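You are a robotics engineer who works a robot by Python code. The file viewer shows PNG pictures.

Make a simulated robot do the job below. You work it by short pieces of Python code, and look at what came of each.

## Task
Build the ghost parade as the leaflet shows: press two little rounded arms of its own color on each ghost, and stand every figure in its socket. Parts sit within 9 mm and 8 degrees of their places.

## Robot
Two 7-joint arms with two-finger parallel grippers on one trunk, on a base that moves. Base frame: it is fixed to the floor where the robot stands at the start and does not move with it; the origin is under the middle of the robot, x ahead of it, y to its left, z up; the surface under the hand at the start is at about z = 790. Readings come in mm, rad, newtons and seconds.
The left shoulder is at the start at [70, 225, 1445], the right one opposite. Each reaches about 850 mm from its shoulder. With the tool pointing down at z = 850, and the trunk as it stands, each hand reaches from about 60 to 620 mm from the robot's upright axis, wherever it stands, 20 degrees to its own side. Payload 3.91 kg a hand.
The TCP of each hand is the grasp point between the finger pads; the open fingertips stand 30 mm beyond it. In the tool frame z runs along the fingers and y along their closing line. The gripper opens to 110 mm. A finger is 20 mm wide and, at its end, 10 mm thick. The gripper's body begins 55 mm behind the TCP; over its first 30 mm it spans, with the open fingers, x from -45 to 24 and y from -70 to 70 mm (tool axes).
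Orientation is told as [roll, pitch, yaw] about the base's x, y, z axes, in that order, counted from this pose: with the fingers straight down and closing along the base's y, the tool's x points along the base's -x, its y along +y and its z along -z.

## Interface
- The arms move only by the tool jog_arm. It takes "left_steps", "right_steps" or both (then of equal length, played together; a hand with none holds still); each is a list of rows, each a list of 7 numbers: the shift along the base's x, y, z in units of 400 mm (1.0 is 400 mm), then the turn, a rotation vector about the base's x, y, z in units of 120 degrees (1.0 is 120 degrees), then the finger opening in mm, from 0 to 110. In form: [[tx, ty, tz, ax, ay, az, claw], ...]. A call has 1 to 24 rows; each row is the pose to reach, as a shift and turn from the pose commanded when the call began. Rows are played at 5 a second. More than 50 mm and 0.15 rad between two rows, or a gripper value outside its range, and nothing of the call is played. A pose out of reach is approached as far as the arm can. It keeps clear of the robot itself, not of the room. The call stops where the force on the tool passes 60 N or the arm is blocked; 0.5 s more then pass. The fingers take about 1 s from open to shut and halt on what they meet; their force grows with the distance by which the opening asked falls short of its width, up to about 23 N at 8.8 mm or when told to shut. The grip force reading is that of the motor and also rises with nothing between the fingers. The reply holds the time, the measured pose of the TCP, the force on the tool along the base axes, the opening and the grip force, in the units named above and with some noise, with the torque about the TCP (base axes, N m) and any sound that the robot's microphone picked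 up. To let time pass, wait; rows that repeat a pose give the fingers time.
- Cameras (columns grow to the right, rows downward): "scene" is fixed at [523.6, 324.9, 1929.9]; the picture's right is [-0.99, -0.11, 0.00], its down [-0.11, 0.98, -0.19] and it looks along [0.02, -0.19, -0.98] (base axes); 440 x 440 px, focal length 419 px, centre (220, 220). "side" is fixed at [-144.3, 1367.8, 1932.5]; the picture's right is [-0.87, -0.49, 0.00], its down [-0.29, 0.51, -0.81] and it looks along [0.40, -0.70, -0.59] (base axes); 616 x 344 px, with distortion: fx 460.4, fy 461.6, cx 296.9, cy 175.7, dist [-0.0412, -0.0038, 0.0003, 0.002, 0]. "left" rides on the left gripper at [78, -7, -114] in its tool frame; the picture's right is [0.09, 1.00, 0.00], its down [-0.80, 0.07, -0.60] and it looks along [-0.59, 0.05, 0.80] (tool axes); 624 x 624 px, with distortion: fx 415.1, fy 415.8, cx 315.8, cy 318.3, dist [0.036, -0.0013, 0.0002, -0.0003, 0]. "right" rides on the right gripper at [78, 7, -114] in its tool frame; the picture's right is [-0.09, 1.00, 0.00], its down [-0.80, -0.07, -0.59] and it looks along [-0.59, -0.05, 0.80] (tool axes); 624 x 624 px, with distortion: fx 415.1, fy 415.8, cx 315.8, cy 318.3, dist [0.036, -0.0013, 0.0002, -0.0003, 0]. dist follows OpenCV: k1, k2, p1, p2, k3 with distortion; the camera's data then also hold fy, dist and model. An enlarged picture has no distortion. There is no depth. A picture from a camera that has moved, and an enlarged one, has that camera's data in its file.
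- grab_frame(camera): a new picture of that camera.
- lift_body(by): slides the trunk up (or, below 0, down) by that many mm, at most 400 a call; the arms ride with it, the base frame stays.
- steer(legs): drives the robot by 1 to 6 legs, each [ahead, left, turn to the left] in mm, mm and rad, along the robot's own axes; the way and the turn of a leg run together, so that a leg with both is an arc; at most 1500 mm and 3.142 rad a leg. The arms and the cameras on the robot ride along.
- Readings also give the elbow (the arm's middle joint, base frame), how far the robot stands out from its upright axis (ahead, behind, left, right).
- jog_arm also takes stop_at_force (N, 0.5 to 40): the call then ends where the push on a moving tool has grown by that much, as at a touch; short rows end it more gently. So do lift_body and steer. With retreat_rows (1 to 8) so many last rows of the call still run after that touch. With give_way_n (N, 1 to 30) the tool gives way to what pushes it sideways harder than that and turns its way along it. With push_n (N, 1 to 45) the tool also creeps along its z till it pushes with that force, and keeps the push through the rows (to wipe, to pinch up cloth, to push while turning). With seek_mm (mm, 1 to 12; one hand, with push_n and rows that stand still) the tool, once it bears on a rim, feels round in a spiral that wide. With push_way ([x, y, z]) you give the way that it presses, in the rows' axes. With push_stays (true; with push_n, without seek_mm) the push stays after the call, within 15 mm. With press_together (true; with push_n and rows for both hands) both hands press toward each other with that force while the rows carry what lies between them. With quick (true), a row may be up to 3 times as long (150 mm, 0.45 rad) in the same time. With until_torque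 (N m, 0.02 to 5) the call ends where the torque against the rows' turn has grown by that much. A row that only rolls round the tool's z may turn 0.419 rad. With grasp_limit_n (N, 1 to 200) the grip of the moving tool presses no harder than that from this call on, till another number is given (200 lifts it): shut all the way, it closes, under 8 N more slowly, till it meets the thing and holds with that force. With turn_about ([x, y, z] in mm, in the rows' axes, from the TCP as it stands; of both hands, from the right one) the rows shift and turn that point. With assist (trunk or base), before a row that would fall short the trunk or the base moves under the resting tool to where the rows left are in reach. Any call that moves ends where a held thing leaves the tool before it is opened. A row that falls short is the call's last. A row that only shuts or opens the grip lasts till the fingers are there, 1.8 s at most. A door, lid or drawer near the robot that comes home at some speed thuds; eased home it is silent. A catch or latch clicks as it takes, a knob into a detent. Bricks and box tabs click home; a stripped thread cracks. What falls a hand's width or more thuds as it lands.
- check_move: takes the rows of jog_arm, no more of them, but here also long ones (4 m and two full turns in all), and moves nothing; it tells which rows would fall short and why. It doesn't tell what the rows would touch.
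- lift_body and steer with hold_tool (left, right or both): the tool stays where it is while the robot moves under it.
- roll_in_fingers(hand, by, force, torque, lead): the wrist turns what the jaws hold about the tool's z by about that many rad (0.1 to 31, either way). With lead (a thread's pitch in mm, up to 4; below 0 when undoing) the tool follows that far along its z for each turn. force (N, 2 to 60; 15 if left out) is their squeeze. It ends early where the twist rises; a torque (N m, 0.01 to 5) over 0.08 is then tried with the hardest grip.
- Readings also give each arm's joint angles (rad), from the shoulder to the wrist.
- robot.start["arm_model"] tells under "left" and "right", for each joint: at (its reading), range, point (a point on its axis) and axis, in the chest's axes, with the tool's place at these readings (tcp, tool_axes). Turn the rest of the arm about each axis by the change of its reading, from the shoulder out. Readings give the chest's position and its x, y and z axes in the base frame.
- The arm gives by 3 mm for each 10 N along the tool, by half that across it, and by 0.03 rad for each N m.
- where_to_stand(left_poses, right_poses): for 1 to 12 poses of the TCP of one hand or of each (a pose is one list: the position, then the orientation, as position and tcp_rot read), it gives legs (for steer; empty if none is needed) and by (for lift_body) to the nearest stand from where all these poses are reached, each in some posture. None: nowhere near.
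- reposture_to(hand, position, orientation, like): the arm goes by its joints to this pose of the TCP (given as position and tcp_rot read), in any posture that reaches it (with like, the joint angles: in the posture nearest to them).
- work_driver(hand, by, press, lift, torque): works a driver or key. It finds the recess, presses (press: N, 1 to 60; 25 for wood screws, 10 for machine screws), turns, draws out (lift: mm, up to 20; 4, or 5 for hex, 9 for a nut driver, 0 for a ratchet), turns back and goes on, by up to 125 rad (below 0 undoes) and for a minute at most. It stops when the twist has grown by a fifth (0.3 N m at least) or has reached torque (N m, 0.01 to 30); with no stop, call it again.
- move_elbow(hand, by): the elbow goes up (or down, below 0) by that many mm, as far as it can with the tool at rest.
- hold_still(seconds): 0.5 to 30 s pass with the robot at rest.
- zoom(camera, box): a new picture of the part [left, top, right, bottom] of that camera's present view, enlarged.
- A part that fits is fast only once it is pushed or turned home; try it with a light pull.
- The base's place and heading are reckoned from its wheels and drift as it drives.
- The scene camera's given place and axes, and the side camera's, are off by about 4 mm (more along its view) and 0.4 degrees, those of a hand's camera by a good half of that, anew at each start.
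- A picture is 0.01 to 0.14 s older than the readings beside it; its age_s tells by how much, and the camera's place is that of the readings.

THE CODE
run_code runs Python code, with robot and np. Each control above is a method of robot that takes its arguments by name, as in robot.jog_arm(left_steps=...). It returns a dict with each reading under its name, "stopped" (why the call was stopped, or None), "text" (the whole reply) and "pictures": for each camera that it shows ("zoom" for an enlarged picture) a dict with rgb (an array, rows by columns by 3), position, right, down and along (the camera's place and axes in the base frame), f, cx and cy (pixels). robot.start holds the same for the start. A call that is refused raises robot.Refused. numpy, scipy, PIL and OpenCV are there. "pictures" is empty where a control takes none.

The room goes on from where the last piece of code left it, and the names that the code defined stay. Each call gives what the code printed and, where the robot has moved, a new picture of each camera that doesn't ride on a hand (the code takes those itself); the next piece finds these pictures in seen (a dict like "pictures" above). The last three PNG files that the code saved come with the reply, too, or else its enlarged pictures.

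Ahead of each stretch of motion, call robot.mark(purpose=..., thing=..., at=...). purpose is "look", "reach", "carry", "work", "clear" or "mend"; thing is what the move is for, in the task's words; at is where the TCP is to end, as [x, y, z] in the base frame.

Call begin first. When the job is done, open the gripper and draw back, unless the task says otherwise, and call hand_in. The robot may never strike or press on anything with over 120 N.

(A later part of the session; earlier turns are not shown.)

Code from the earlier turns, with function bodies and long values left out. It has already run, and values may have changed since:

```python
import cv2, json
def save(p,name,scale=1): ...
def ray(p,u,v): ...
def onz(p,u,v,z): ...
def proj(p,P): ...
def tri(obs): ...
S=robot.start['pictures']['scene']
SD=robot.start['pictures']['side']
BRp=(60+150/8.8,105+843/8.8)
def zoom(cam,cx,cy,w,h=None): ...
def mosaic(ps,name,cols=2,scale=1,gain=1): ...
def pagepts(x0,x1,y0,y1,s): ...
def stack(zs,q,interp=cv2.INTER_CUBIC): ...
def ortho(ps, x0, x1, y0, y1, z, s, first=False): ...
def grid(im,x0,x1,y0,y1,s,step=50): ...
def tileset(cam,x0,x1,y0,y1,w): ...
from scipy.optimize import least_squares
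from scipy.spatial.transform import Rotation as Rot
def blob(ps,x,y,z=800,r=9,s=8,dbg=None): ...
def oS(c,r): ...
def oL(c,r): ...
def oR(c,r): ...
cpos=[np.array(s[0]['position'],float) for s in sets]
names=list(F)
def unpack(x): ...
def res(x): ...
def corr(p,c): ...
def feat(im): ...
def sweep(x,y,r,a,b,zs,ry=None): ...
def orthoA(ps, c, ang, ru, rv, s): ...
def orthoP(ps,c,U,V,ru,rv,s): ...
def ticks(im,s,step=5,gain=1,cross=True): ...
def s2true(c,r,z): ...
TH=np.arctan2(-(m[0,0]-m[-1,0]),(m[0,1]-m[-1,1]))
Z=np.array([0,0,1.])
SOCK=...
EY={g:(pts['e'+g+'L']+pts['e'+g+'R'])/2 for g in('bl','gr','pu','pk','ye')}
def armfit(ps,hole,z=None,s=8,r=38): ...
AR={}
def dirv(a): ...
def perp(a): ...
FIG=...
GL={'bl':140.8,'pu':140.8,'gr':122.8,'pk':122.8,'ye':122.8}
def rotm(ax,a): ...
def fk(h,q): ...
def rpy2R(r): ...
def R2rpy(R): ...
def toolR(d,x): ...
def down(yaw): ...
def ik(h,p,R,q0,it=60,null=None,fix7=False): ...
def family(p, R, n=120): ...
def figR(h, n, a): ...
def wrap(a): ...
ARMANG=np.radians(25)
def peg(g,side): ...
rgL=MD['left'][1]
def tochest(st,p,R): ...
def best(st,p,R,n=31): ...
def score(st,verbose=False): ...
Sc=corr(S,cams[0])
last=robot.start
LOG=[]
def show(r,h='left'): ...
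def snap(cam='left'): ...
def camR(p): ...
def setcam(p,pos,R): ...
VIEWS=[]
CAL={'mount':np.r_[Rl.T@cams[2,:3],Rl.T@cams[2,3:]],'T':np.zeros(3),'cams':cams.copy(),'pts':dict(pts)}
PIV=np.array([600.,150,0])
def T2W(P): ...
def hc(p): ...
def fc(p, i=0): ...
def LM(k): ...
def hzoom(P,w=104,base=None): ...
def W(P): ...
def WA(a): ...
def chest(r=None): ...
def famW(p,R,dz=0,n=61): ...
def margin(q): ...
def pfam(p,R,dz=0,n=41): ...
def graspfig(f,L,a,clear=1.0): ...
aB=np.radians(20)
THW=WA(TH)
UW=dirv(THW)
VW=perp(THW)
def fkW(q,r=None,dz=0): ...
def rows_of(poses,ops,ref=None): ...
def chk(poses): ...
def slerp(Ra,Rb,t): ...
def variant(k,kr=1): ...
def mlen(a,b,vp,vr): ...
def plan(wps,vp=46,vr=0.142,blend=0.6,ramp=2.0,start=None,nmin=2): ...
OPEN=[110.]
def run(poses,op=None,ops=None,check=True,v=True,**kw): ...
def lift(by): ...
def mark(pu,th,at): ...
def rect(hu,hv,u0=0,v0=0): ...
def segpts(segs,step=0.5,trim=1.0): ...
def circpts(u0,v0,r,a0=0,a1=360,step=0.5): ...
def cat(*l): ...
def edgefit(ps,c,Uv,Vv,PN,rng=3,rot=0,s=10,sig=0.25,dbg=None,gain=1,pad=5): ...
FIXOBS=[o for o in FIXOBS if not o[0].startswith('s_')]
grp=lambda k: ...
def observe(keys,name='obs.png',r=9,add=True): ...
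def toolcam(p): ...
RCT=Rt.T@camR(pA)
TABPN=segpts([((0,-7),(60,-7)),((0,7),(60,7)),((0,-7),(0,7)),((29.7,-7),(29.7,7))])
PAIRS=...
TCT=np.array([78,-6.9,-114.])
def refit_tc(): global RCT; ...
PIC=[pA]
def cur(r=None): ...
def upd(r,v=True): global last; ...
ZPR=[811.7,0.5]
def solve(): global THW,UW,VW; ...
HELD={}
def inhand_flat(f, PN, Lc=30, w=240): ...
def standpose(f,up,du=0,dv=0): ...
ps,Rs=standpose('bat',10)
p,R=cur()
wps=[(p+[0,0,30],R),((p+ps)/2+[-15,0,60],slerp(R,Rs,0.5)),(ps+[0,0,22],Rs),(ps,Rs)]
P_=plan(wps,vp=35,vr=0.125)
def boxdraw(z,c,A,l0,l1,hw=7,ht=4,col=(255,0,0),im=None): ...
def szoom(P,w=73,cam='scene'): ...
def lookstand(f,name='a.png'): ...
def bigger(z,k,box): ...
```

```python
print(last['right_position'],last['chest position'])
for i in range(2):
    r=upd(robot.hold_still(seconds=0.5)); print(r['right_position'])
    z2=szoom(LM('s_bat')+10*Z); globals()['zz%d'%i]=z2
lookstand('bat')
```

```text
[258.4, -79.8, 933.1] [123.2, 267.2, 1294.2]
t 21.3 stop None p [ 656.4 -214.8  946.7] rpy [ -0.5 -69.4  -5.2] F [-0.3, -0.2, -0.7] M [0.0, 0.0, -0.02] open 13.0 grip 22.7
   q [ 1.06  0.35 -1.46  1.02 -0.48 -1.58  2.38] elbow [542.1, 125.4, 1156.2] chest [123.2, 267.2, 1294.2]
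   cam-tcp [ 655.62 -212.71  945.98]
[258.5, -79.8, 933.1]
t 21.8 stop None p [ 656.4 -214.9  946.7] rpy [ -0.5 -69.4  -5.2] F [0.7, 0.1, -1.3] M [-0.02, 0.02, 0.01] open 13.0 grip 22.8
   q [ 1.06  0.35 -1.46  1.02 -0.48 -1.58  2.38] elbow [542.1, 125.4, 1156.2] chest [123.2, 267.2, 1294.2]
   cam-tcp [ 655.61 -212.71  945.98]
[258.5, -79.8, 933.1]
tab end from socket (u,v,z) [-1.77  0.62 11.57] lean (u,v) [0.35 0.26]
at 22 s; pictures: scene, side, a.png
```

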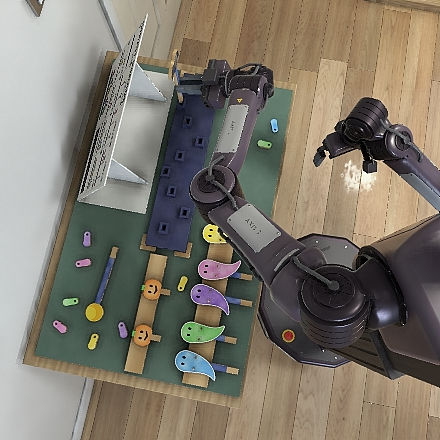

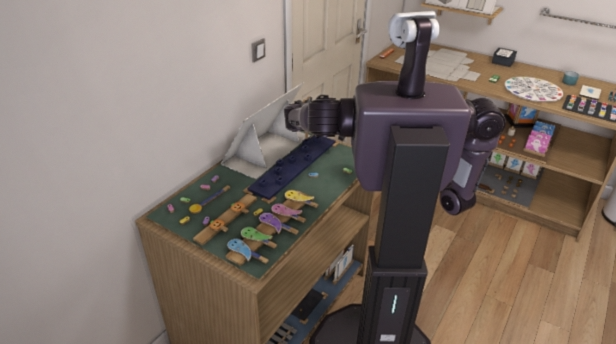

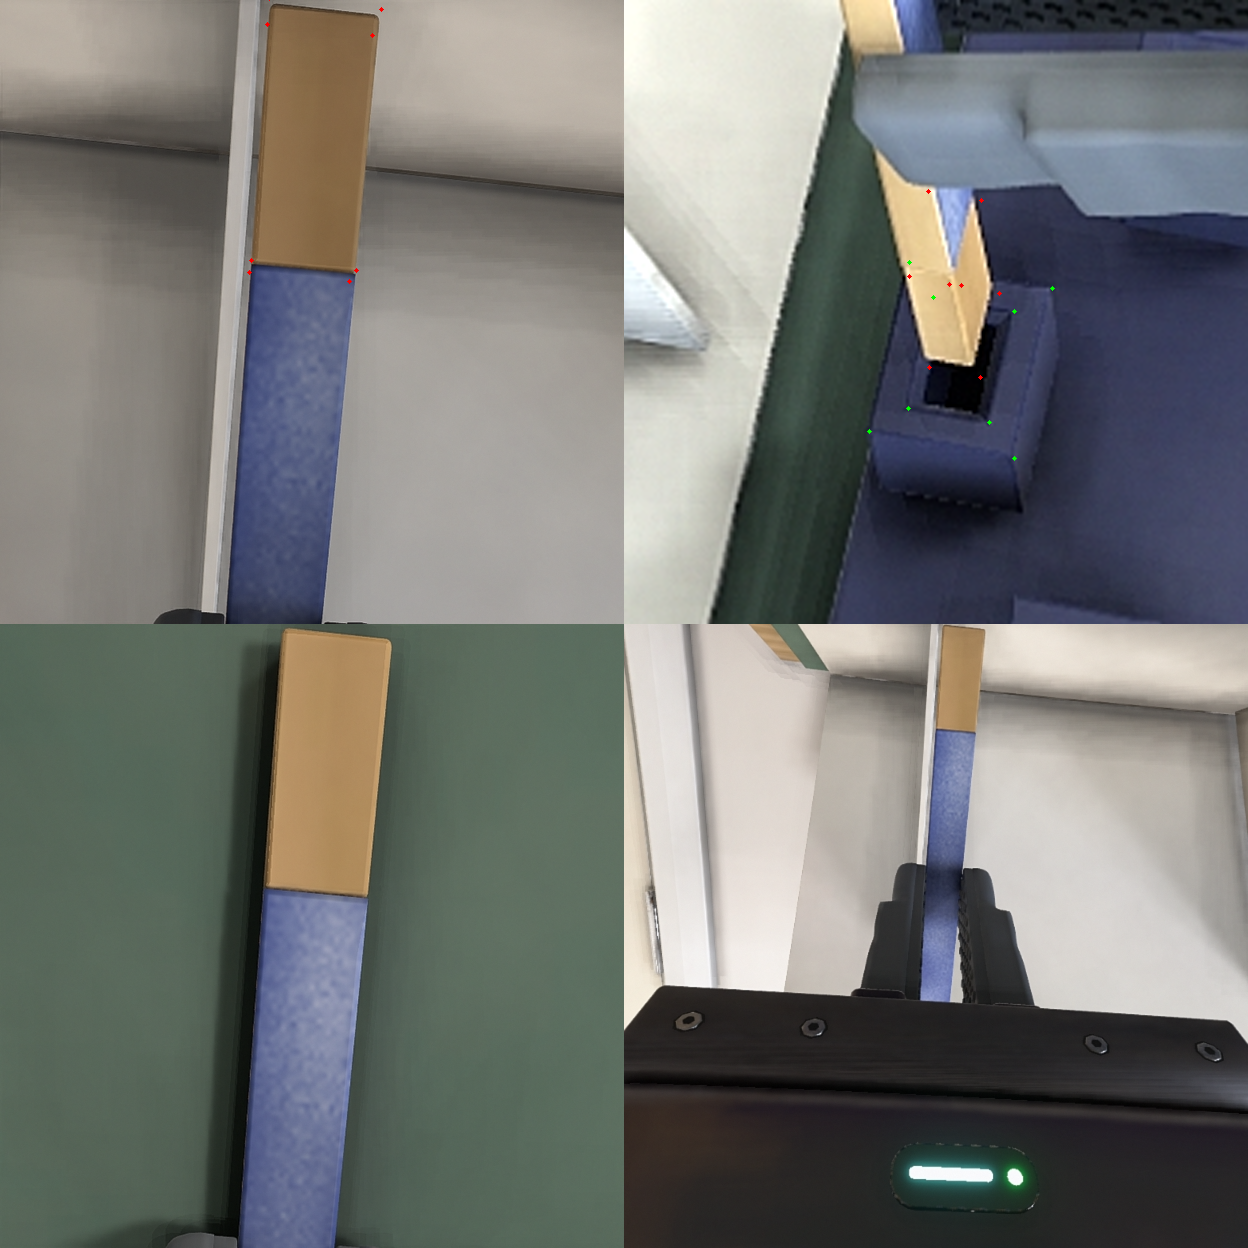

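```python
EST={}
def meas():
    p1,R1=toolcam(PIC[0]); p2,R2=np.array(last['left_position']),rpy2R(last['left_tcp_rot'])
    return (p1+p2)/2,slerp(R1,R2,0.5)
def cur(r=None): return EST['p'].copy(),EST['R'].copy()
def fuse(pred=None,w=1.0):
    p,R=meas()
    if pred is not None: p=pred[0]+w*(p-pred[0]); R=slerp(pred[1],R,w)
    EST.update(p=p,R=R)
def hc(p):  # hand picture with the fused pose and the fitted mount
    m=CAL['mount']; R=EST['R']@RCT; return setcam(p,EST['p']+EST['R']@TCT+R@m[:3],R@Rot.from_rotvec(m[3:]).as_matrix())
def run(poses,op=None,ops=None,check=True,v=True,**kw):
    if ops is None: ops=[OPEN[0] if op is None else op]*len(poses)
    if check:
        idx=sorted(set(np.linspace(0,len(poses)-1,min(24,len(poses))).round().astype(int)))
        t=robot.check_move(left_steps=rows_of([poses[i] for i in idx],[50]*len(idx)))['text']
        if 'every row' not in t: print(t); raise RuntimeError('not in reach')
    nc=int(np.ceil(len(poses)/24)); k=int(np.ceil(len(poses)/nc))
    for i in range(0,len(poses),k):
        st=cur(); seg=poses[i:i+k]
        r=upd(robot.jog_arm(left_steps=rows_of(seg,ops[i:i+k]),**kw),v); OPEN[0]=float(ops[i:i+k][-1])
        if r['stopped'] or 'push_n' in kw or 'give_way_n' in kw: fuse(); break
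        big=mlen(st,seg[-1],100,0.5); fuse(seg[-1],min(0.7,0.35+0.2*big))
    if v: p,R=meas(); print('   meas-target',(p-poses[-1][0]).round(2),np.degrees(Rot.from_matrix(R@poses[-1][1].T).as_rotvec()).round(2),len(poses),'rows')
    return r
def lift(by):
    p,R=cur(); r=upd(robot.lift_body(by=float(by))); fuse((p+[0,0,by],R),0.6); return r
def tab():
    pt,Rt=cur(); e=pt+Rt@HELD['e']; s=LM('s_'+HELD['f']); A=Rt@HELD['A']
    o=np.array([(e-s)@UW,(e-s)@VW,(e-s)[2]]); print('tab (u,v,z)',o,'lean',np.degrees([A[:,0]@UW,A[:,0]@VW])); return o
fuse(); o=tab()
EST['p']+=(-0.8-o[0])*UW+(-0.5-o[1])*VW; tab()
mark('work','bat',standpose('bat',-22)[0])
r=run([standpose('bat',z) for z in [8,4,1,-2,-5,-8,-11,-14,-17,-20,-22,-24,-26,-28,-30]],stop_at_force=6); tab()
```

```text
tab (u,v,z) [-1.34 -0.44 11.91] lean [0.4  0.26]
tab (u,v,z) [-0.8  -0.5  11.91] lean [0.4  0.26]
t 24.8 stop stopped in row 13 (left hand): the force on the tool changed by as much as was asked; the commanded pose now lies on the row's line, as far along as the tool got p [ 656.9 -215.1  914.8] rpy [  0.1 -70.1  -5.7] F [-0.3, -0.4, 0.4] M [0.03, -0.01, 0.0] open 13.0 grip 22.9
   q [ 1.05  0.29 -1.53  0.9  -0.41 -1.52  2.39] elbow [527.6, 116.3, 1148.2] chest [122.7, 267.5, 1294.2]
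   >> left joints allow a turn about the tool's z of: [6.283, -2.618]
   >> stopped in row 13 (left hand): the force on the tool changed by as much as was asked; the commanded pose now lies on the row's line, as far along as the tool got
   cam-tcp [ 656.54 -213.92  946.34]
   meas-target [ 0.16 -0.73 10.76] [-0.08 -0.22 -0.06] 15 rows
tab (u,v,z) [  0.61  -0.85 -19.13] lean [-0.23  0.06]
at 25 s; pictures: scene, side
```

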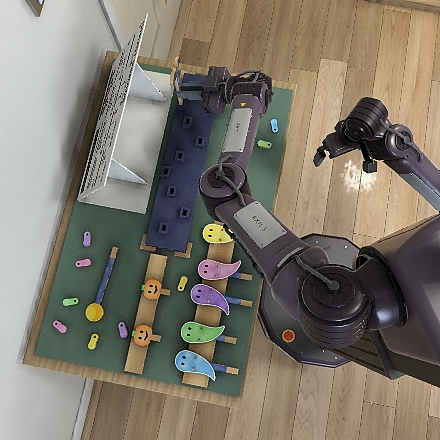

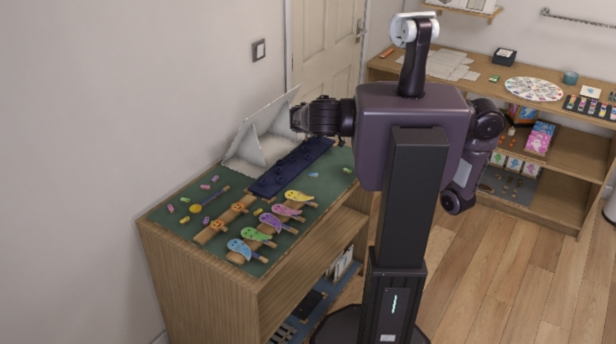

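```python
def upd(r,v=True):
    global last
    last=r; LOG.append({k:x for k,x in r.items() if k!='pictures'})
    p=snap()['pictures']['left']; PIC[0]=p
    PAIRS.append((np.array(r['left_position']),rpy2R(r['left_tcp_rot']),p['position'],camR(p)))
    if v: show(r)
    return r
lookstand('bat','b.png')
r=run([cur()]*5,push_n=15,push_way=[0,0,-1],check=False); tab()
lookstand('bat')
```

```text
tab end from socket (u,v,z) [  0.61  -0.85 -19.13] lean (u,v) [-0.23  0.06]
t 26.0 stop None p [ 655.5 -215.6  914.8] rpy [ -0.1 -70.8  -5.3] F [-0.7, 2.0, 15.6] M [0.14, -0.32, 0.05] open 13.0 grip 22.8
   q [ 1.05  0.27 -1.55  0.87 -0.4  -1.52  2.38] elbow [525.1, 110.0, 1150.2] chest [120.7, 268.6, 1294.6]
   >> left joints allow a turn about the tool's z of: [6.283, -2.443]
   meas-target [-1.5  -0.38 -0.39] [-0.11 -0.77  0.29] 5 rows
tab (u,v,z) [  0.44  -1.28 -19.14] lean [-1.    0.09]
tab end from socket (u,v,z) [  0.44  -1.28 -19.14] lean (u,v) [-1.    0.09]
at 26 s; pictures: scene, side, b.png, a.png
```

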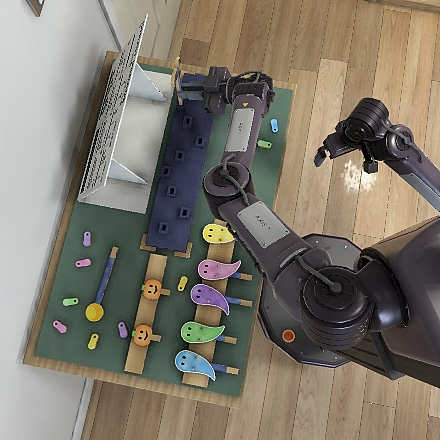

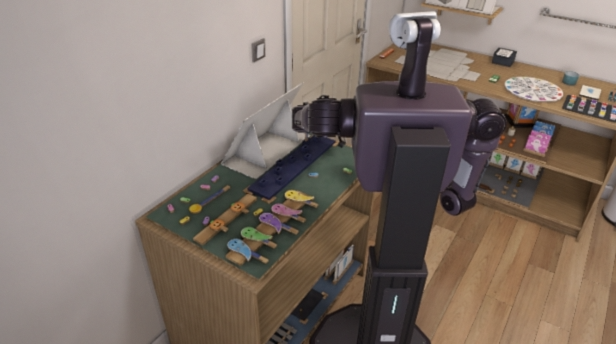

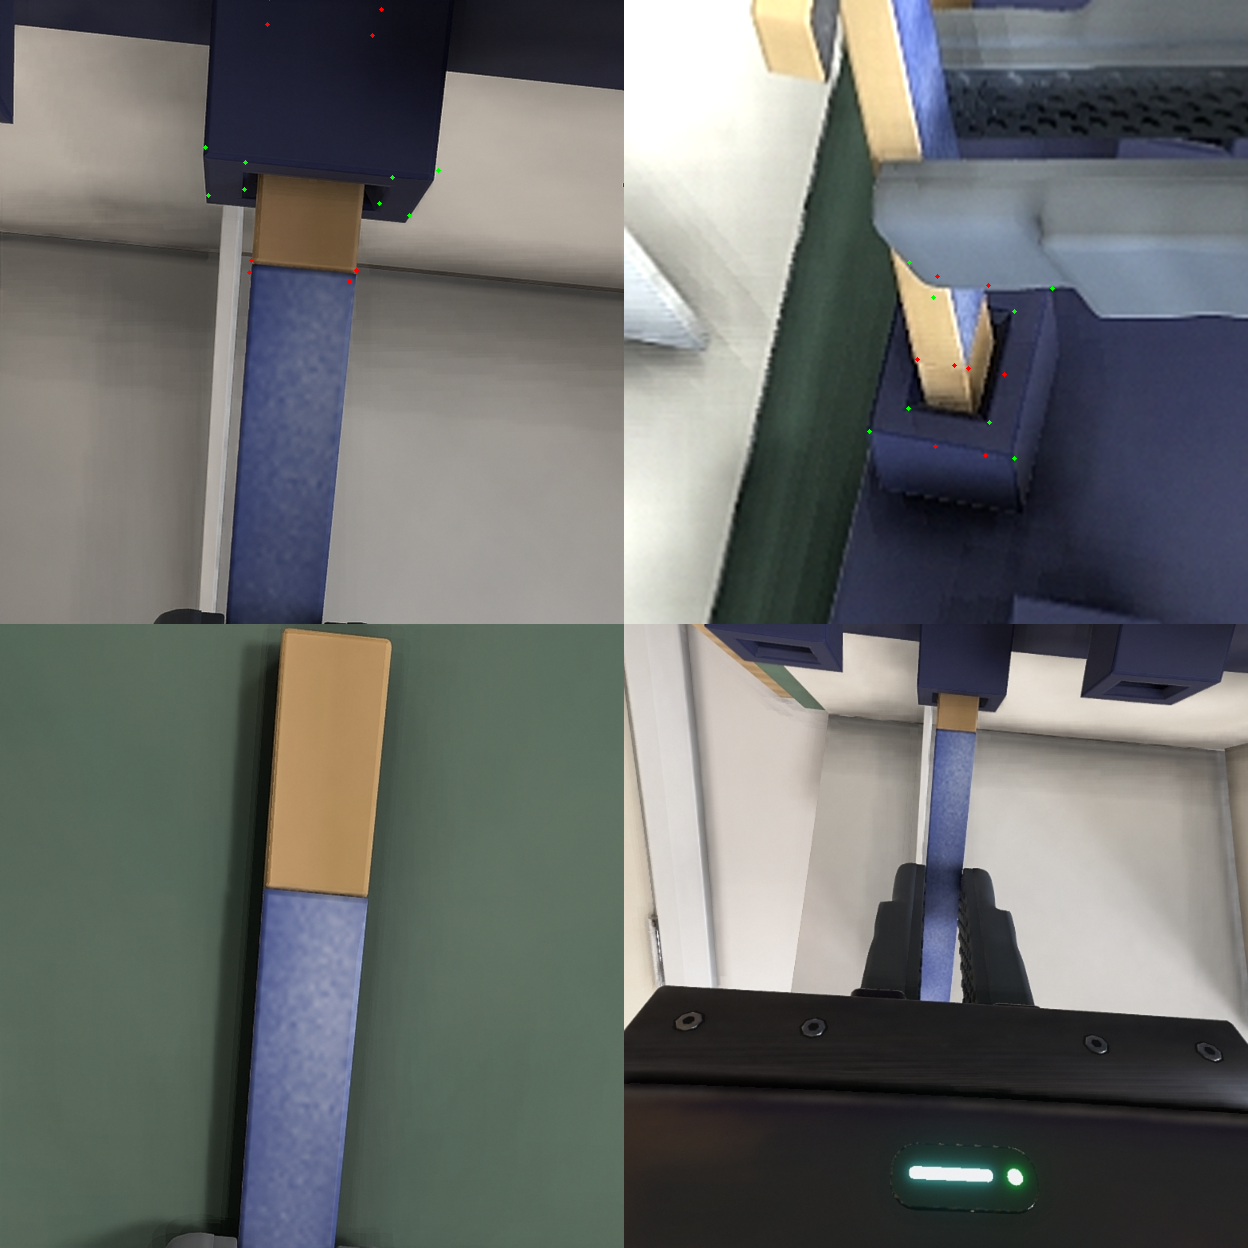

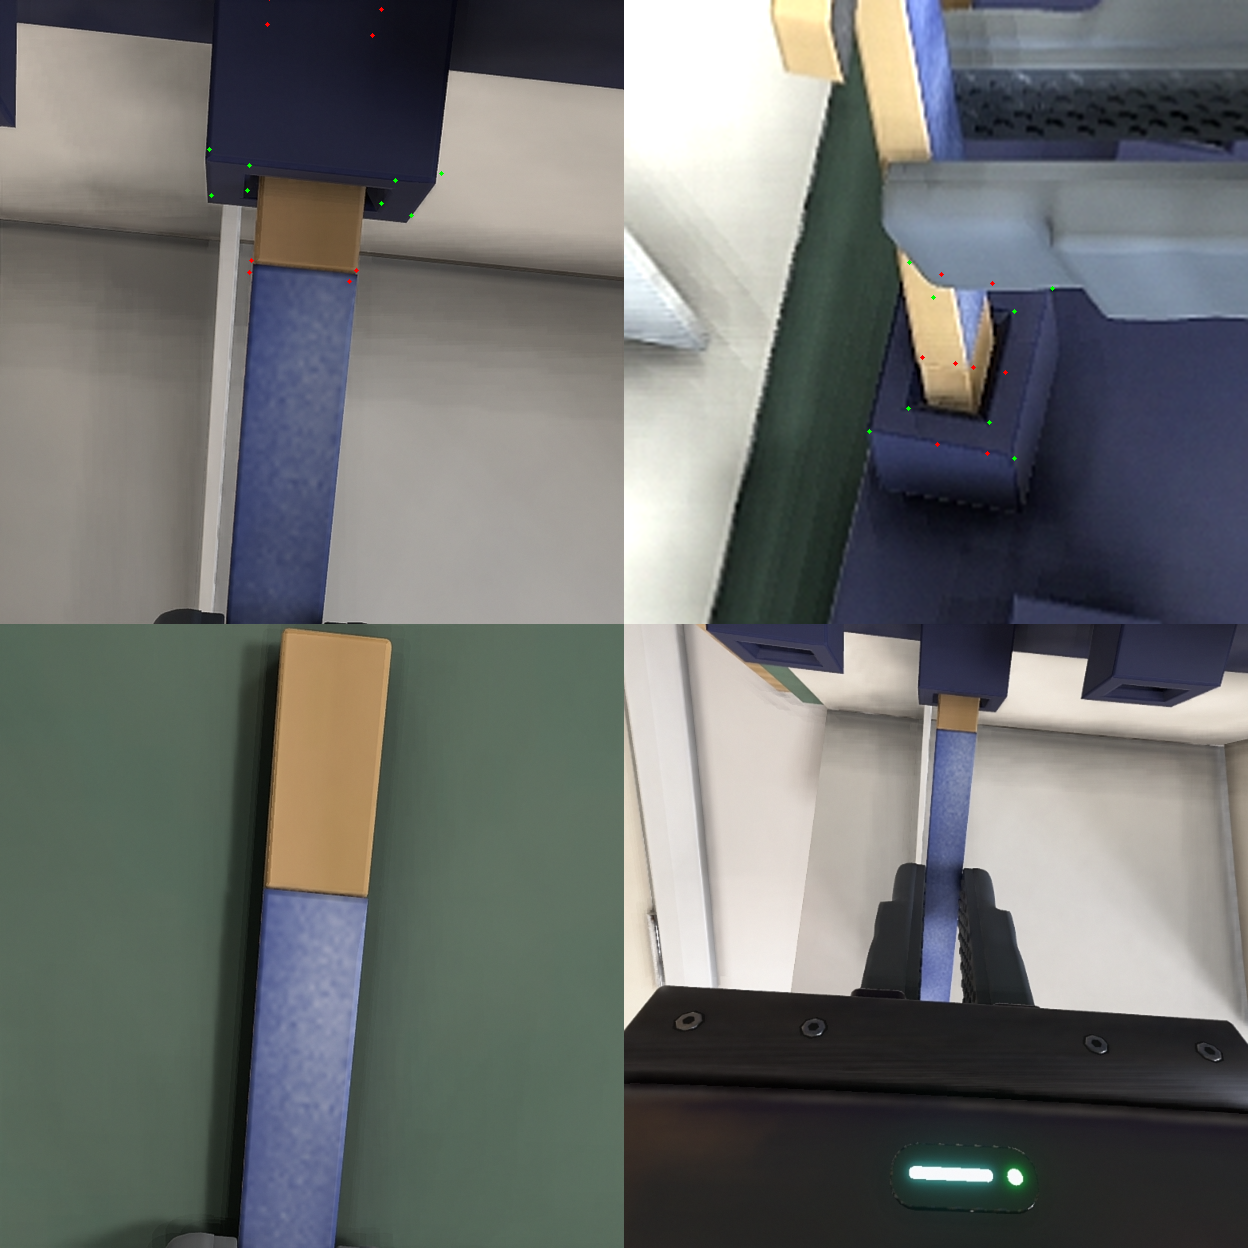

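```python
p,R=cur()
r=run([(p+[0,0,z],R) for z in(1.5,3,3,3)],check=False); fuse(); tab()
p,R=cur()
r=run([(p+[0,0,z],R) for z in(0.7,1.4,2.1,2.1,2.1,2.1)],stop_at_force=3,check=False); fuse(); tab()
lookstand('bat')
```

```text
t 26.9 stop None p [ 656.8 -215.3  915.1] rpy [  0.1 -70.4  -5.7] F [-2.1, 2.2, 9.5] M [0.08, -0.06, 0.04] open 13.0 grip 22.9
   q [ 1.05  0.28 -1.54  0.88 -0.4  -1.52  2.38] elbow [527.2, 114.4, 1151.5] chest [121.7, 267.9, 1294.0]
   >> left joints allow a turn about the tool's z of: [6.283, -2.443]
   meas-target [ 0.1   0.01 -3.09] [ 0.12  0.45 -0.18] 4 rows
tab (u,v,z) [ -0.22  -1.24 -19.45] lean [-0.55  0.02]
t 28.3 stop None p [ 657.2 -215.3  915.3] rpy [  0.1 -70.2  -5.8] F [-1.2, 0.9, 5.4] M [0.04, -0.03, 0.04] open 13.0 grip 22.9
   q [ 1.05  0.29 -1.54  0.89 -0.41 -1.52  2.38] elbow [526.9, 114.3, 1151.6] chest [123.6, 267.4, 1294.0]
   >> left joints allow a turn about the tool's z of: [6.283, -2.618]
   meas-target [ 0.99 -0.   -1.38] [ 0.01  0.25 -0.12] 6 rows
tab (u,v,z) [  0.36  -1.23 -18.85] lean [-0.3   0.04]
tab end from socket (u,v,z) [  0.36  -1.23 -18.85] lean (u,v) [-0.3   0.04]
at 28 s; pictures: scene, side, a.png
```

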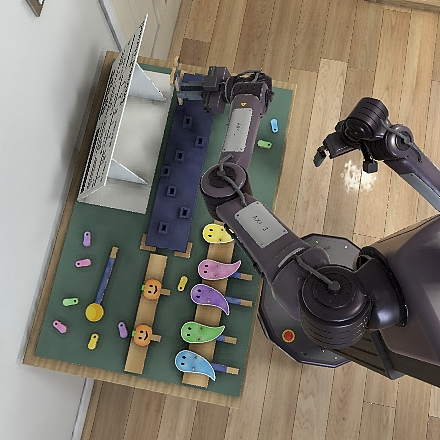

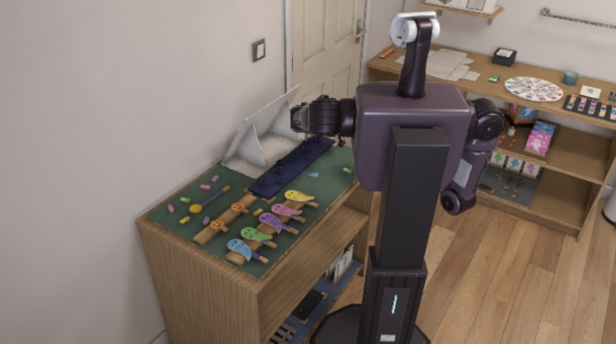

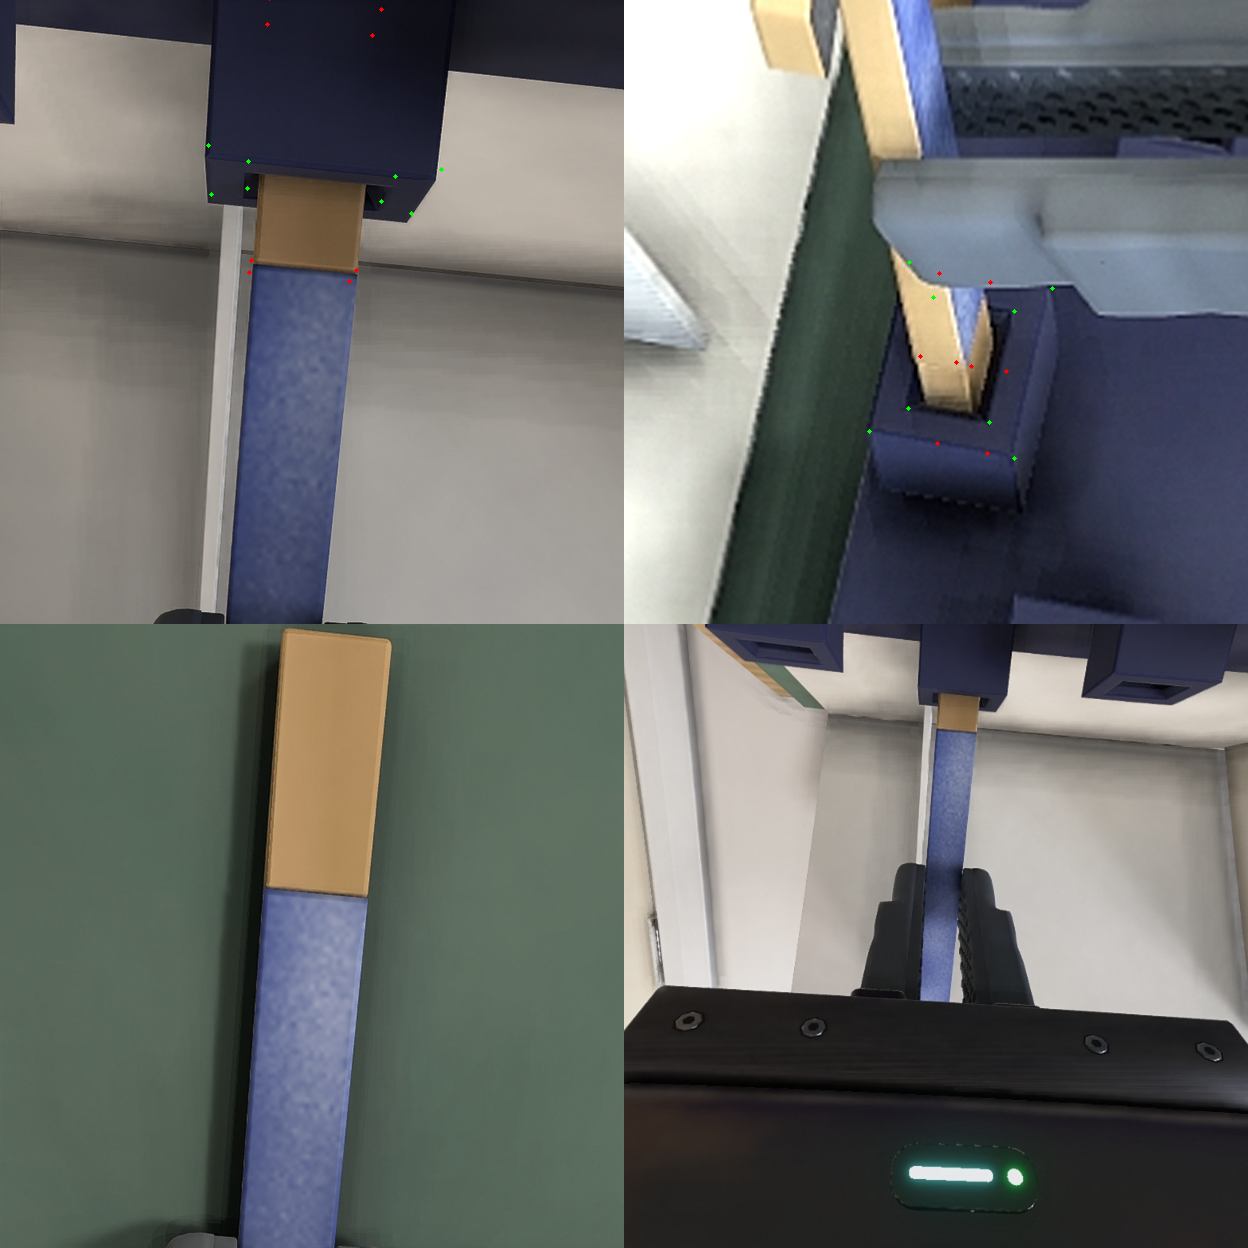

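```python
p,R=cur()
r=run([(p+[0,0,z],R) for z in(2,3.5,4.2,4.2,4.2,4.2)],check=False); fuse(); tab()
lookstand('bat')
```

```text
t 29.8 stop None p [ 657.3 -215.3  916.9] rpy [  0.3 -69.7  -5.8] F [-2.0, 0.3, -1.3] M [0.07, 0.16, 0.03] open 13.0 grip 23.0
   q [ 1.05  0.3  -1.52  0.91 -0.41 -1.52  2.38] elbow [530.9, 118.8, 1147.5] chest [123.3, 266.3, 1295.0]
   >> left joints allow a turn about the tool's z of: [6.283, -2.618]
   meas-target [ 0.12  0.24 -1.87] [0.13 0.37 0.11] 6 rows
tab (u,v,z) [ -0.17  -0.78 -16.71] lean [ 0.08 -0.05]
tab end from socket (u,v,z) [ -0.17  -0.78 -16.71] lean (u,v) [ 0.08 -0.05]
at 30 s; pictures: scene, side, a.png
```

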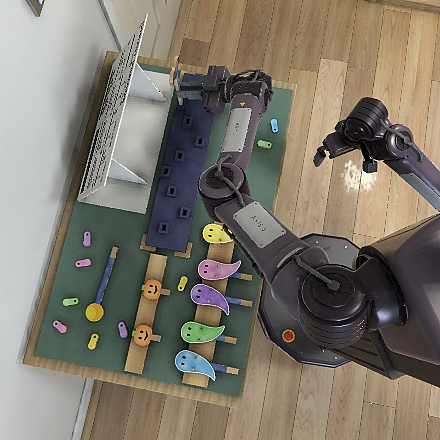

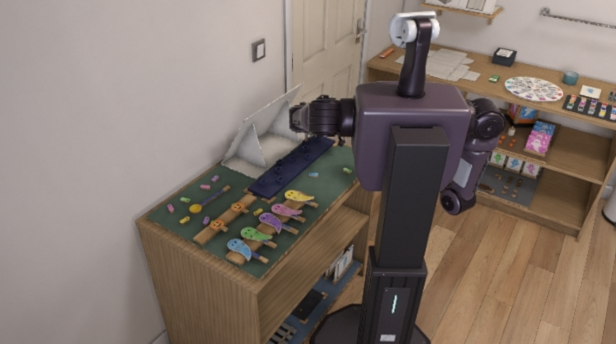

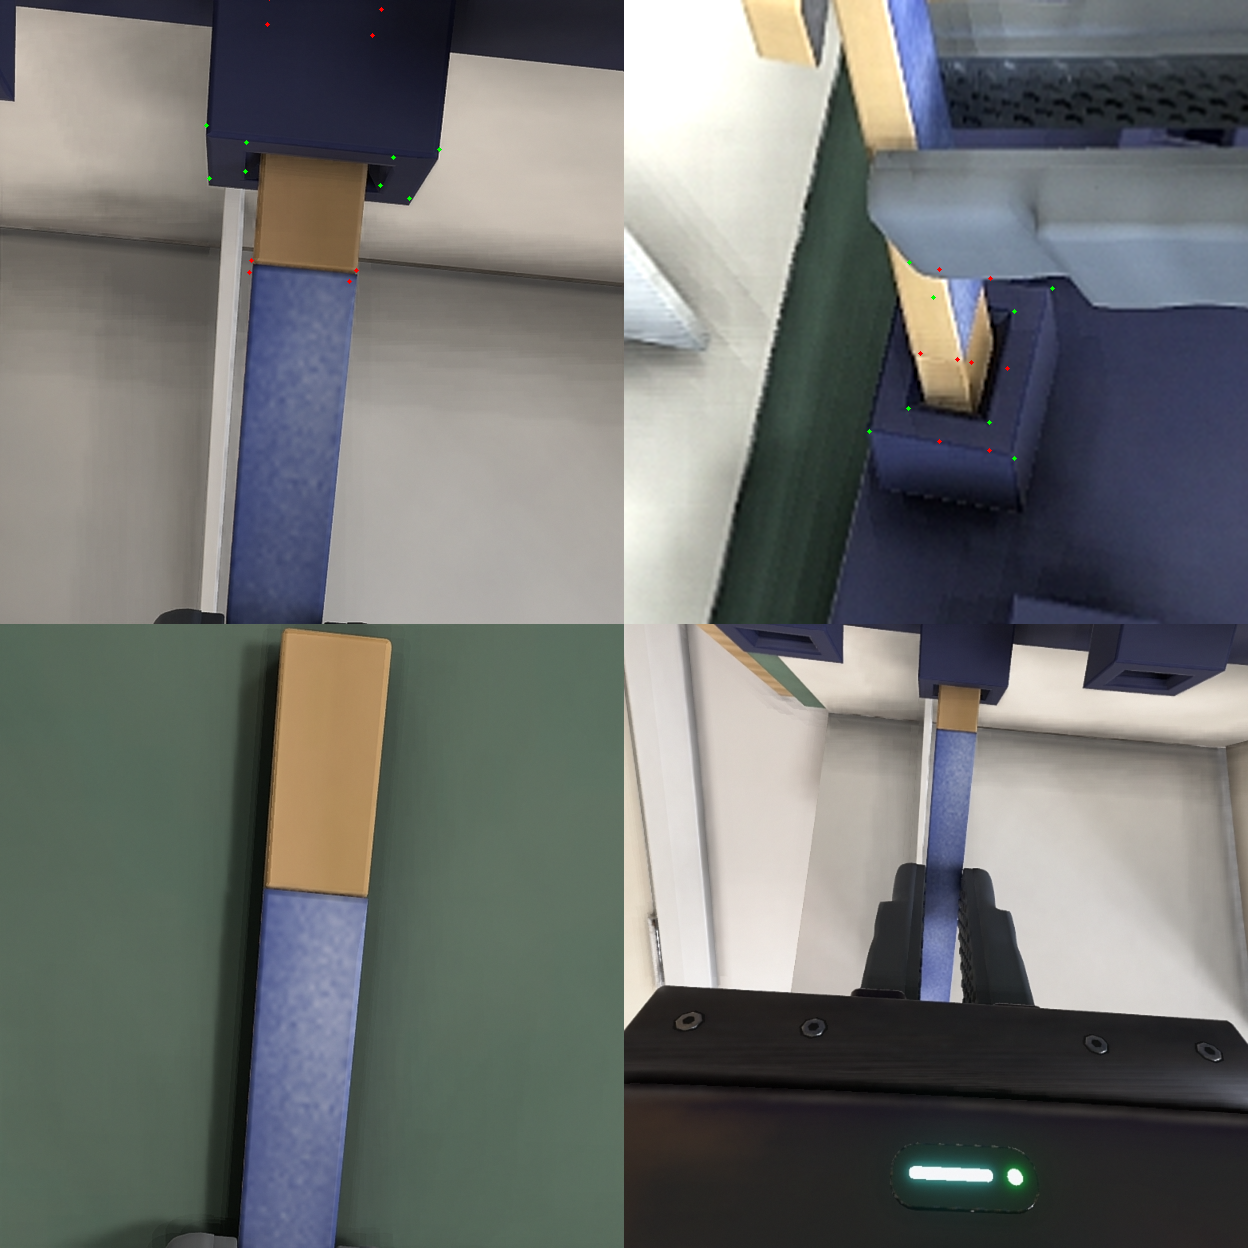

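```python
def boxpts(lo,hi,step=10):
    g=[np.linspace(a,b,max(2,int(np.ceil((b-a)/step))+1)) for a,b in zip(lo,hi)]
    P=np.stack(np.meshgrid(*g,indexing='ij'),-1).reshape(-1,3); m=((P==np.array(lo,float))|(P==np.array(hi,float))).any(1); return P[m]
def handpts(op):
    F_=[]
    for s in(-1,1):
        for lo,hi in(([-10,op/2,10],[10,op/2+10,30]),([-11,op/2,-55],[11,op/2+17,10])):
            P=boxpts(lo,hi,5); P[:,1]*=s; F_.append(P)
    a=np.linspace(0,2*np.pi,20,endpoint=False)
    Wr=np.array([[48*np.cos(t),48*np.sin(t),z] for t in a for z in np.arange(-120,-235,-15)])
    return np.vstack(F_),np.vstack([boxpts([-24,-72,-125],[24,72,-55]),boxpts([-46,-30,-125],[-24,30,-55]),boxpts([62,-25,-140],[105,12,-98]),Wr])
def sdbox(P,b):
    c,A,h=b; q=np.abs((P-c)@A)-h; return np.linalg.norm(np.maximum(q,0),axis=1)+np.minimum(q.max(1),0)
STOOD=set(); ARMED={g:[] for g in EY}; LOOSE=set(AR)
FL={'moon':201,'bat':199,'p1':75,'p2':75,**{g:GL[g]+21 for g in GL}}
def obstacles():
    O={}; AT=np.c_[UW,VW,Z]; c=LM('s_ye')*[1,1,0]; zm=LM('pk1')[2]-10
    def tb(u0,u1,v0,v1,z0,z1): return (c+UW*(u0+u1)/2+VW*(v0+v1)/2+Z*(z0+z1)/2,AT,np.array([u1-u0,v1-v0,z1-z0])/2)
    def uv(P): P=W(P)-c; return P@UW,P@VW
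    O['table']=tb(-282,295,-285,625,0,zm); O['base']=tb(-68,48,-268,268,zm,zm+18); O['wall']=tb(WALLU,WALLU+100,-900,1200,0,2000)
    for k in SOCK: s=LM('s_'+k); O['s_'+k]=(s-10*Z,AT,np.array([11.5,14.5,10]))
    (u0,v0),(u1,v1)=uv(s2true(97,897,814.4)),uv(s2true(840,846,814.4)); O['rail1']=tb(u0,u1,v1,v0,zm,zm+12)
    (u0,v0),(u1,v1)=uv(s2true(121,606,814.4)),uv(s2true(647,571,814.4)); O['rail2']=tb(u0,u1,v1,v0,zm,zm+12)
    t1=T2W(np.array([798.,116.8,1066.6])); b1=W(onz(Sc,*BRp,804)); e=(t1-b1)-VW*((t1-b1)@VW); Lh=np.linalg.norm(e); e/=Lh
    O['leaflet']=(b1+e*Lh/2-VW*210,np.c_[e,VW,np.cross(e,VW)],np.array([Lh/2+3,213,4]))
    for j,vv in enumerate((-85,-335)): O['prop%d'%j]=(b1-UW*130+VW*vv+Z*90,AT,np.array([55,4,90]))
    for f,(e,hd) in FIG.items():
        if f in STOOD:
            s=LM('s_'+f); L=FL[f]; O[f+'_stem']=(s+Z*(L/2-20),AT,np.array([5,8,L/2]))
            if f in EY:
                O[f]=(s+Z*(L-20-55),AT,np.array([6,31,55])); O[f+'_arms']=(s+Z*(L-20-44)-9*UW,AT,np.array([7,45,15]))
            else: O[f]=(s+Z*(L-20-26),AT,np.array([6,37 if f=='bat' else 26,26]))
        elif HELD.get('f')!=f:
            e=W(e); h=dirv(WA(hd)); A=np.c_[h,np.cross(Z,h),Z]; L=FL[f]; O[f+'_stem']=(e+h*L/2-4*Z,A,np.array([L/2,7,4]))
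            if f in EY:
                O[f]=(e+h*(L-55)-4*Z,A,np.array([55,27,4])); O[f+'_pegs']=(e+h*(L-50)+4*Z,A,np.array([3,16.5,4]))
                for s in ARMED[f]:
                    d=dirv(WA(hd)+s*(np.pi/2-ARMANG)); O[f+'_arm%d'%s]=(e+h*(L-50)+s*13.5*A[:,1]+12*d+5*Z,np.c_[d,np.cross(Z,d),Z],np.array([20,9,5]))
            else: O[f]=(e+h*(L-24)-4*Z,A,np.array([24,36 if f=='bat' else 26,4]))
    for k in LOOSE:
        d=dirv(WA(AR[k][1])); O[k]=(LM(k)+12*d-5*Z,np.c_[d,np.cross(Z,d),Z],np.array([20,8.5,5]))
    return O
def track(poses,dz=0,q=None):
    q=np.array(last['left_joint angles']) if q is None else q; c,A=chest(); c=c+[0,0,dz]; out=[]
    mid=rgL.mean(1); hf=(rgL[:,1]-rgL[:,0])/2
    nul=lambda q:-0.08*((q-mid)/hf)**5
    for p,R in poses:
        q,e,P=ik('left',A.T@(p-c),A.T@R,q,it=6,null=nul); q,e,P=ik('left',A.T@(p-c),A.T@R,q,it=20); out.append((q,e,P@A.T+c))
    return out
def clearance(poses,op,held=None,dz=0,n=5,q=None):
    O=obstacles(); Fp,Bp=handpts(op); res={}; tr=track(poses,dz,q)
    for i,((p,R),(q,e,P)) in enumerate(zip(poses,tr)):
        parts={'fing':Fp@R.T+p,'hand':Bp@R.T+p}
        if held is not None: parts['held']=held@R.T+p
        link=np.vstack([P[3]+t*(P[4]-P[3]) for t in np.linspace(0,1,9)]+[P[5]])
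        for k,b in O.items():
            for nm,X in list(parts.items())+[('link',link)]:
                d=sdbox(X,b).min()-(62 if nm=='link' else 0)
                if d<res.get((nm,k),(1e9,))[0]: res[(nm,k)]=(d,i)
    print('clear:',[(a,b,round(float(d),1),i) for (a,b),(d,i) in sorted(res.items(),key=lambda t:t[1][0])[:n]],'| my ik err',round(max(t[1] for t in tr),1),'q',tr[-1][0],'rows',len(poses))
    return tr[-1][0]
# wall: skirting line in the scene picture, and the table's back edge
zw=fc(zoom('scene',40,385,80)); save(zw,'a.png',2); zw2=fc(zoom('side',165,300,120,67),1); save(zw2,'b.png',1.5)
c=LM('s_ye'); print([(W(s2true(*e,791))-c)@UW for e in((104,86),(1643,205),(27,1048))])
```

```text
[np.float64(288.3668872201347), np.float64(291.12815384639293), np.float64(-284.71227430771734)]
at 30 s; pictures: a.png, b.png
```

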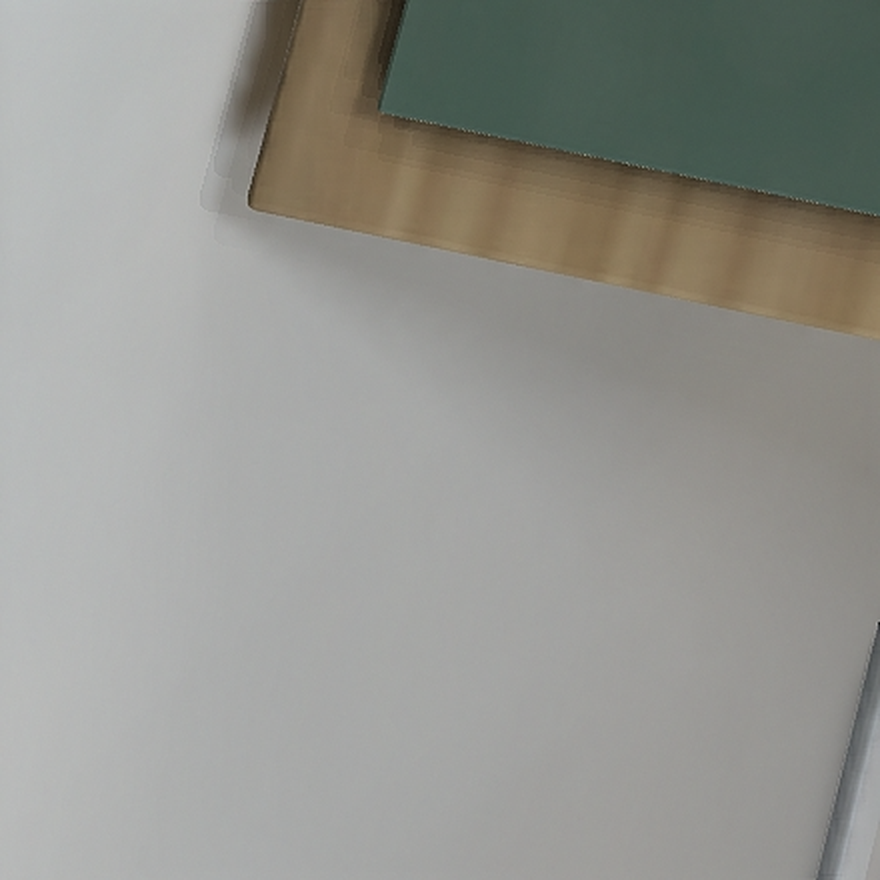

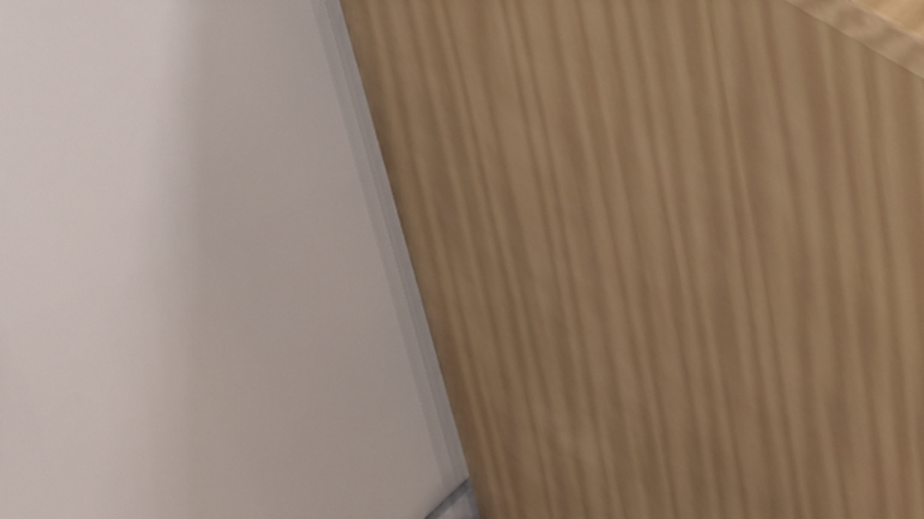

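```python
c=LM('s_ye'); L=[]
for z_,(u,v) in((zw,(818/2,878/2)),(zw2,(440/1.5,502/1.5))):
    d=ray(z_,u,v); L.append((np.array([(z_['position']-c)@UW,z_['position'][2]]),np.array([d@UW,d[2]])))
t=np.linalg.solve(np.c_[L[0][1],-L[1][1]],L[1][0]-L[0][0]); print('wall u,z',L[0][0]+t[0]*L[0][1]); WALLU=min(305,(L[0][0]+t[0]*L[0][1])[0])
STOOD.add('bat'); HELD_bat=dict(HELD)
p,R=cur(); pm,Rm=graspfig('moon',75,aB,clear=1.0); print(pm)
def pathto_moon(p,R):
    pb=p-45*UW+Z*10
    return plan([(pb,R),(np.array([625,90,945.]),slerp(R,Rm,0.55)),(np.array([730,285,915.]),slerp(R,Rm,0.92)),(pm+[0,0,50],Rm),(pm+[0,0,22],Rm)],start=(p,R))
P_=pathto_moon(p-[0,0,2],R); clearance(P_,40,n=8); chk(P_[:24] if len(P_)<=24 else P_[::2]+[P_[-1]])
```

```text
wall u,z [303.58 107.09]
[832.37 286.41 834.4 ]
clear: [('fing', 'bat_stem', 12.0, 0), ('fing', 'moon_stem', 19.8, 18), ('fing', 'table', 23.0, 18), ('fing', 'pk2', 26.7, 18), ('fing', 'bat', 45.2, 0), ('fing', 'p2', 50.1, 15), ('fing', 'p2_stem', 50.1, 15), ('fing', 'prop1', 50.7, 0)] | my ik err 0.0 q [ 0.36  0.33  1.21  1.21  0.54 -1.77  0.75] rows 19
every row is in reach
at 30 s; pictures: scene, side
```

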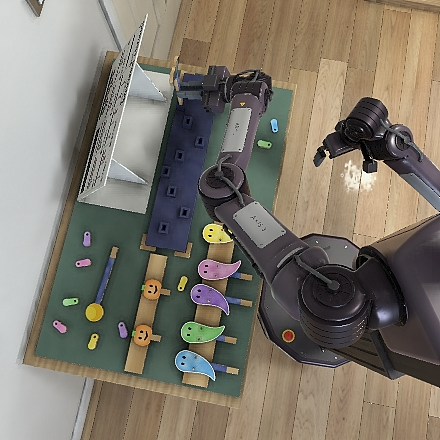

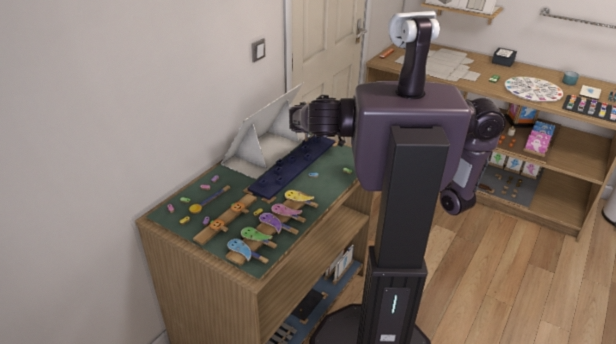

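```python
p,R=cur(); mark('work','bat',p-[0,0,2.5])
r=run([(p-[0,0,z],R) for z in(2,4,5,5)],check=False); fuse(); tab()
p,R=cur(); mark('clear','bat',p-45*UW)
r=run([(p,R)],op=40,check=False); fuse()
HELD.clear()
mark('reach','moon',pm)
P_=pathto_moon(*cur()); r=run(P_)
save(PIC[0],'a.png',1.3)
def visible():
    return [(k,proj(hc(PIC[0]),LM(k)).round().tolist()) for k in names if 10<proj(hc(PIC[0]),LM(k))[0]<614 and 10<proj(hc(PIC[0]),LM(k))[1]<370 and (LM(k)-PIC[0]['position'])@PIC[0]['along']>0]
print(visible())
z=szoom(LM('s_bat')+70*Z,90); save(z,'b.png',1.6)
```

```text
t 30.8 stop None p [ 655.5 -215.6  914.7] rpy [  0.6 -70.1  -6. ] F [-1.0, 2.5, 4.7] M [0.18, 0.05, 0.06] open 13.0 grip 22.6
   q [ 1.05  0.28 -1.54  0.89 -0.4  -1.52  2.38] elbow [525.7, 114.6, 1151.9] chest [123.5, 266.6, 1294.7]
   >> left joints allow a turn about the tool's z of: [6.283, -2.618]
   meas-target [-1.08 -0.28  2.92] [ 0.01 -0.34  0.1 ] 4 rows
tab (u,v,z) [ -0.65  -1.04 -18.63] lean [-0.26 -0.09]
t 33.0 stop None p [ 657.4 -215.5  914.7] rpy [  0.4 -70.   -5.9] F [0.6, 0.5, 0.0] M [-0.01, 0.01, 0.03] open 40.2 grip 0.1
   q [ 1.05  0.29 -1.53  0.9  -0.4  -1.52  2.37] elbow [527.7, 114.6, 1149.2] chest [123.7, 267.1, 1294.0]
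   >> left joints allow a turn about the tool's z of: [6.283, -2.618]
   meas-target [ 1.82  0.28 -0.5 ] [ 0.01  0.13 -0.12] 1 rows
t 37.3 stop None p [834.  287.2 853.4] rpy [-0.1 20.2 80.1] F [-0.4, 0.3, 0.9] M [0.0, -0.01, 0.01] open 40.2 grip 0.1
   q [ 0.38  0.29  1.31  1.27  0.2  -1.77  1.01] elbow [495.3, 264.1, 1033.4] chest [124.2, 268.7, 1293.3]
   >> left joints allow a turn about the tool's z of: [0.873, -2.967]
   meas-target [ 1.21  1.19 -3.76] [-0.13  0.07  0.14] 19 rows
[('pk2', [122.0, 226.0])]
at 37 s; pictures: scene, side, a.png, b.png
```

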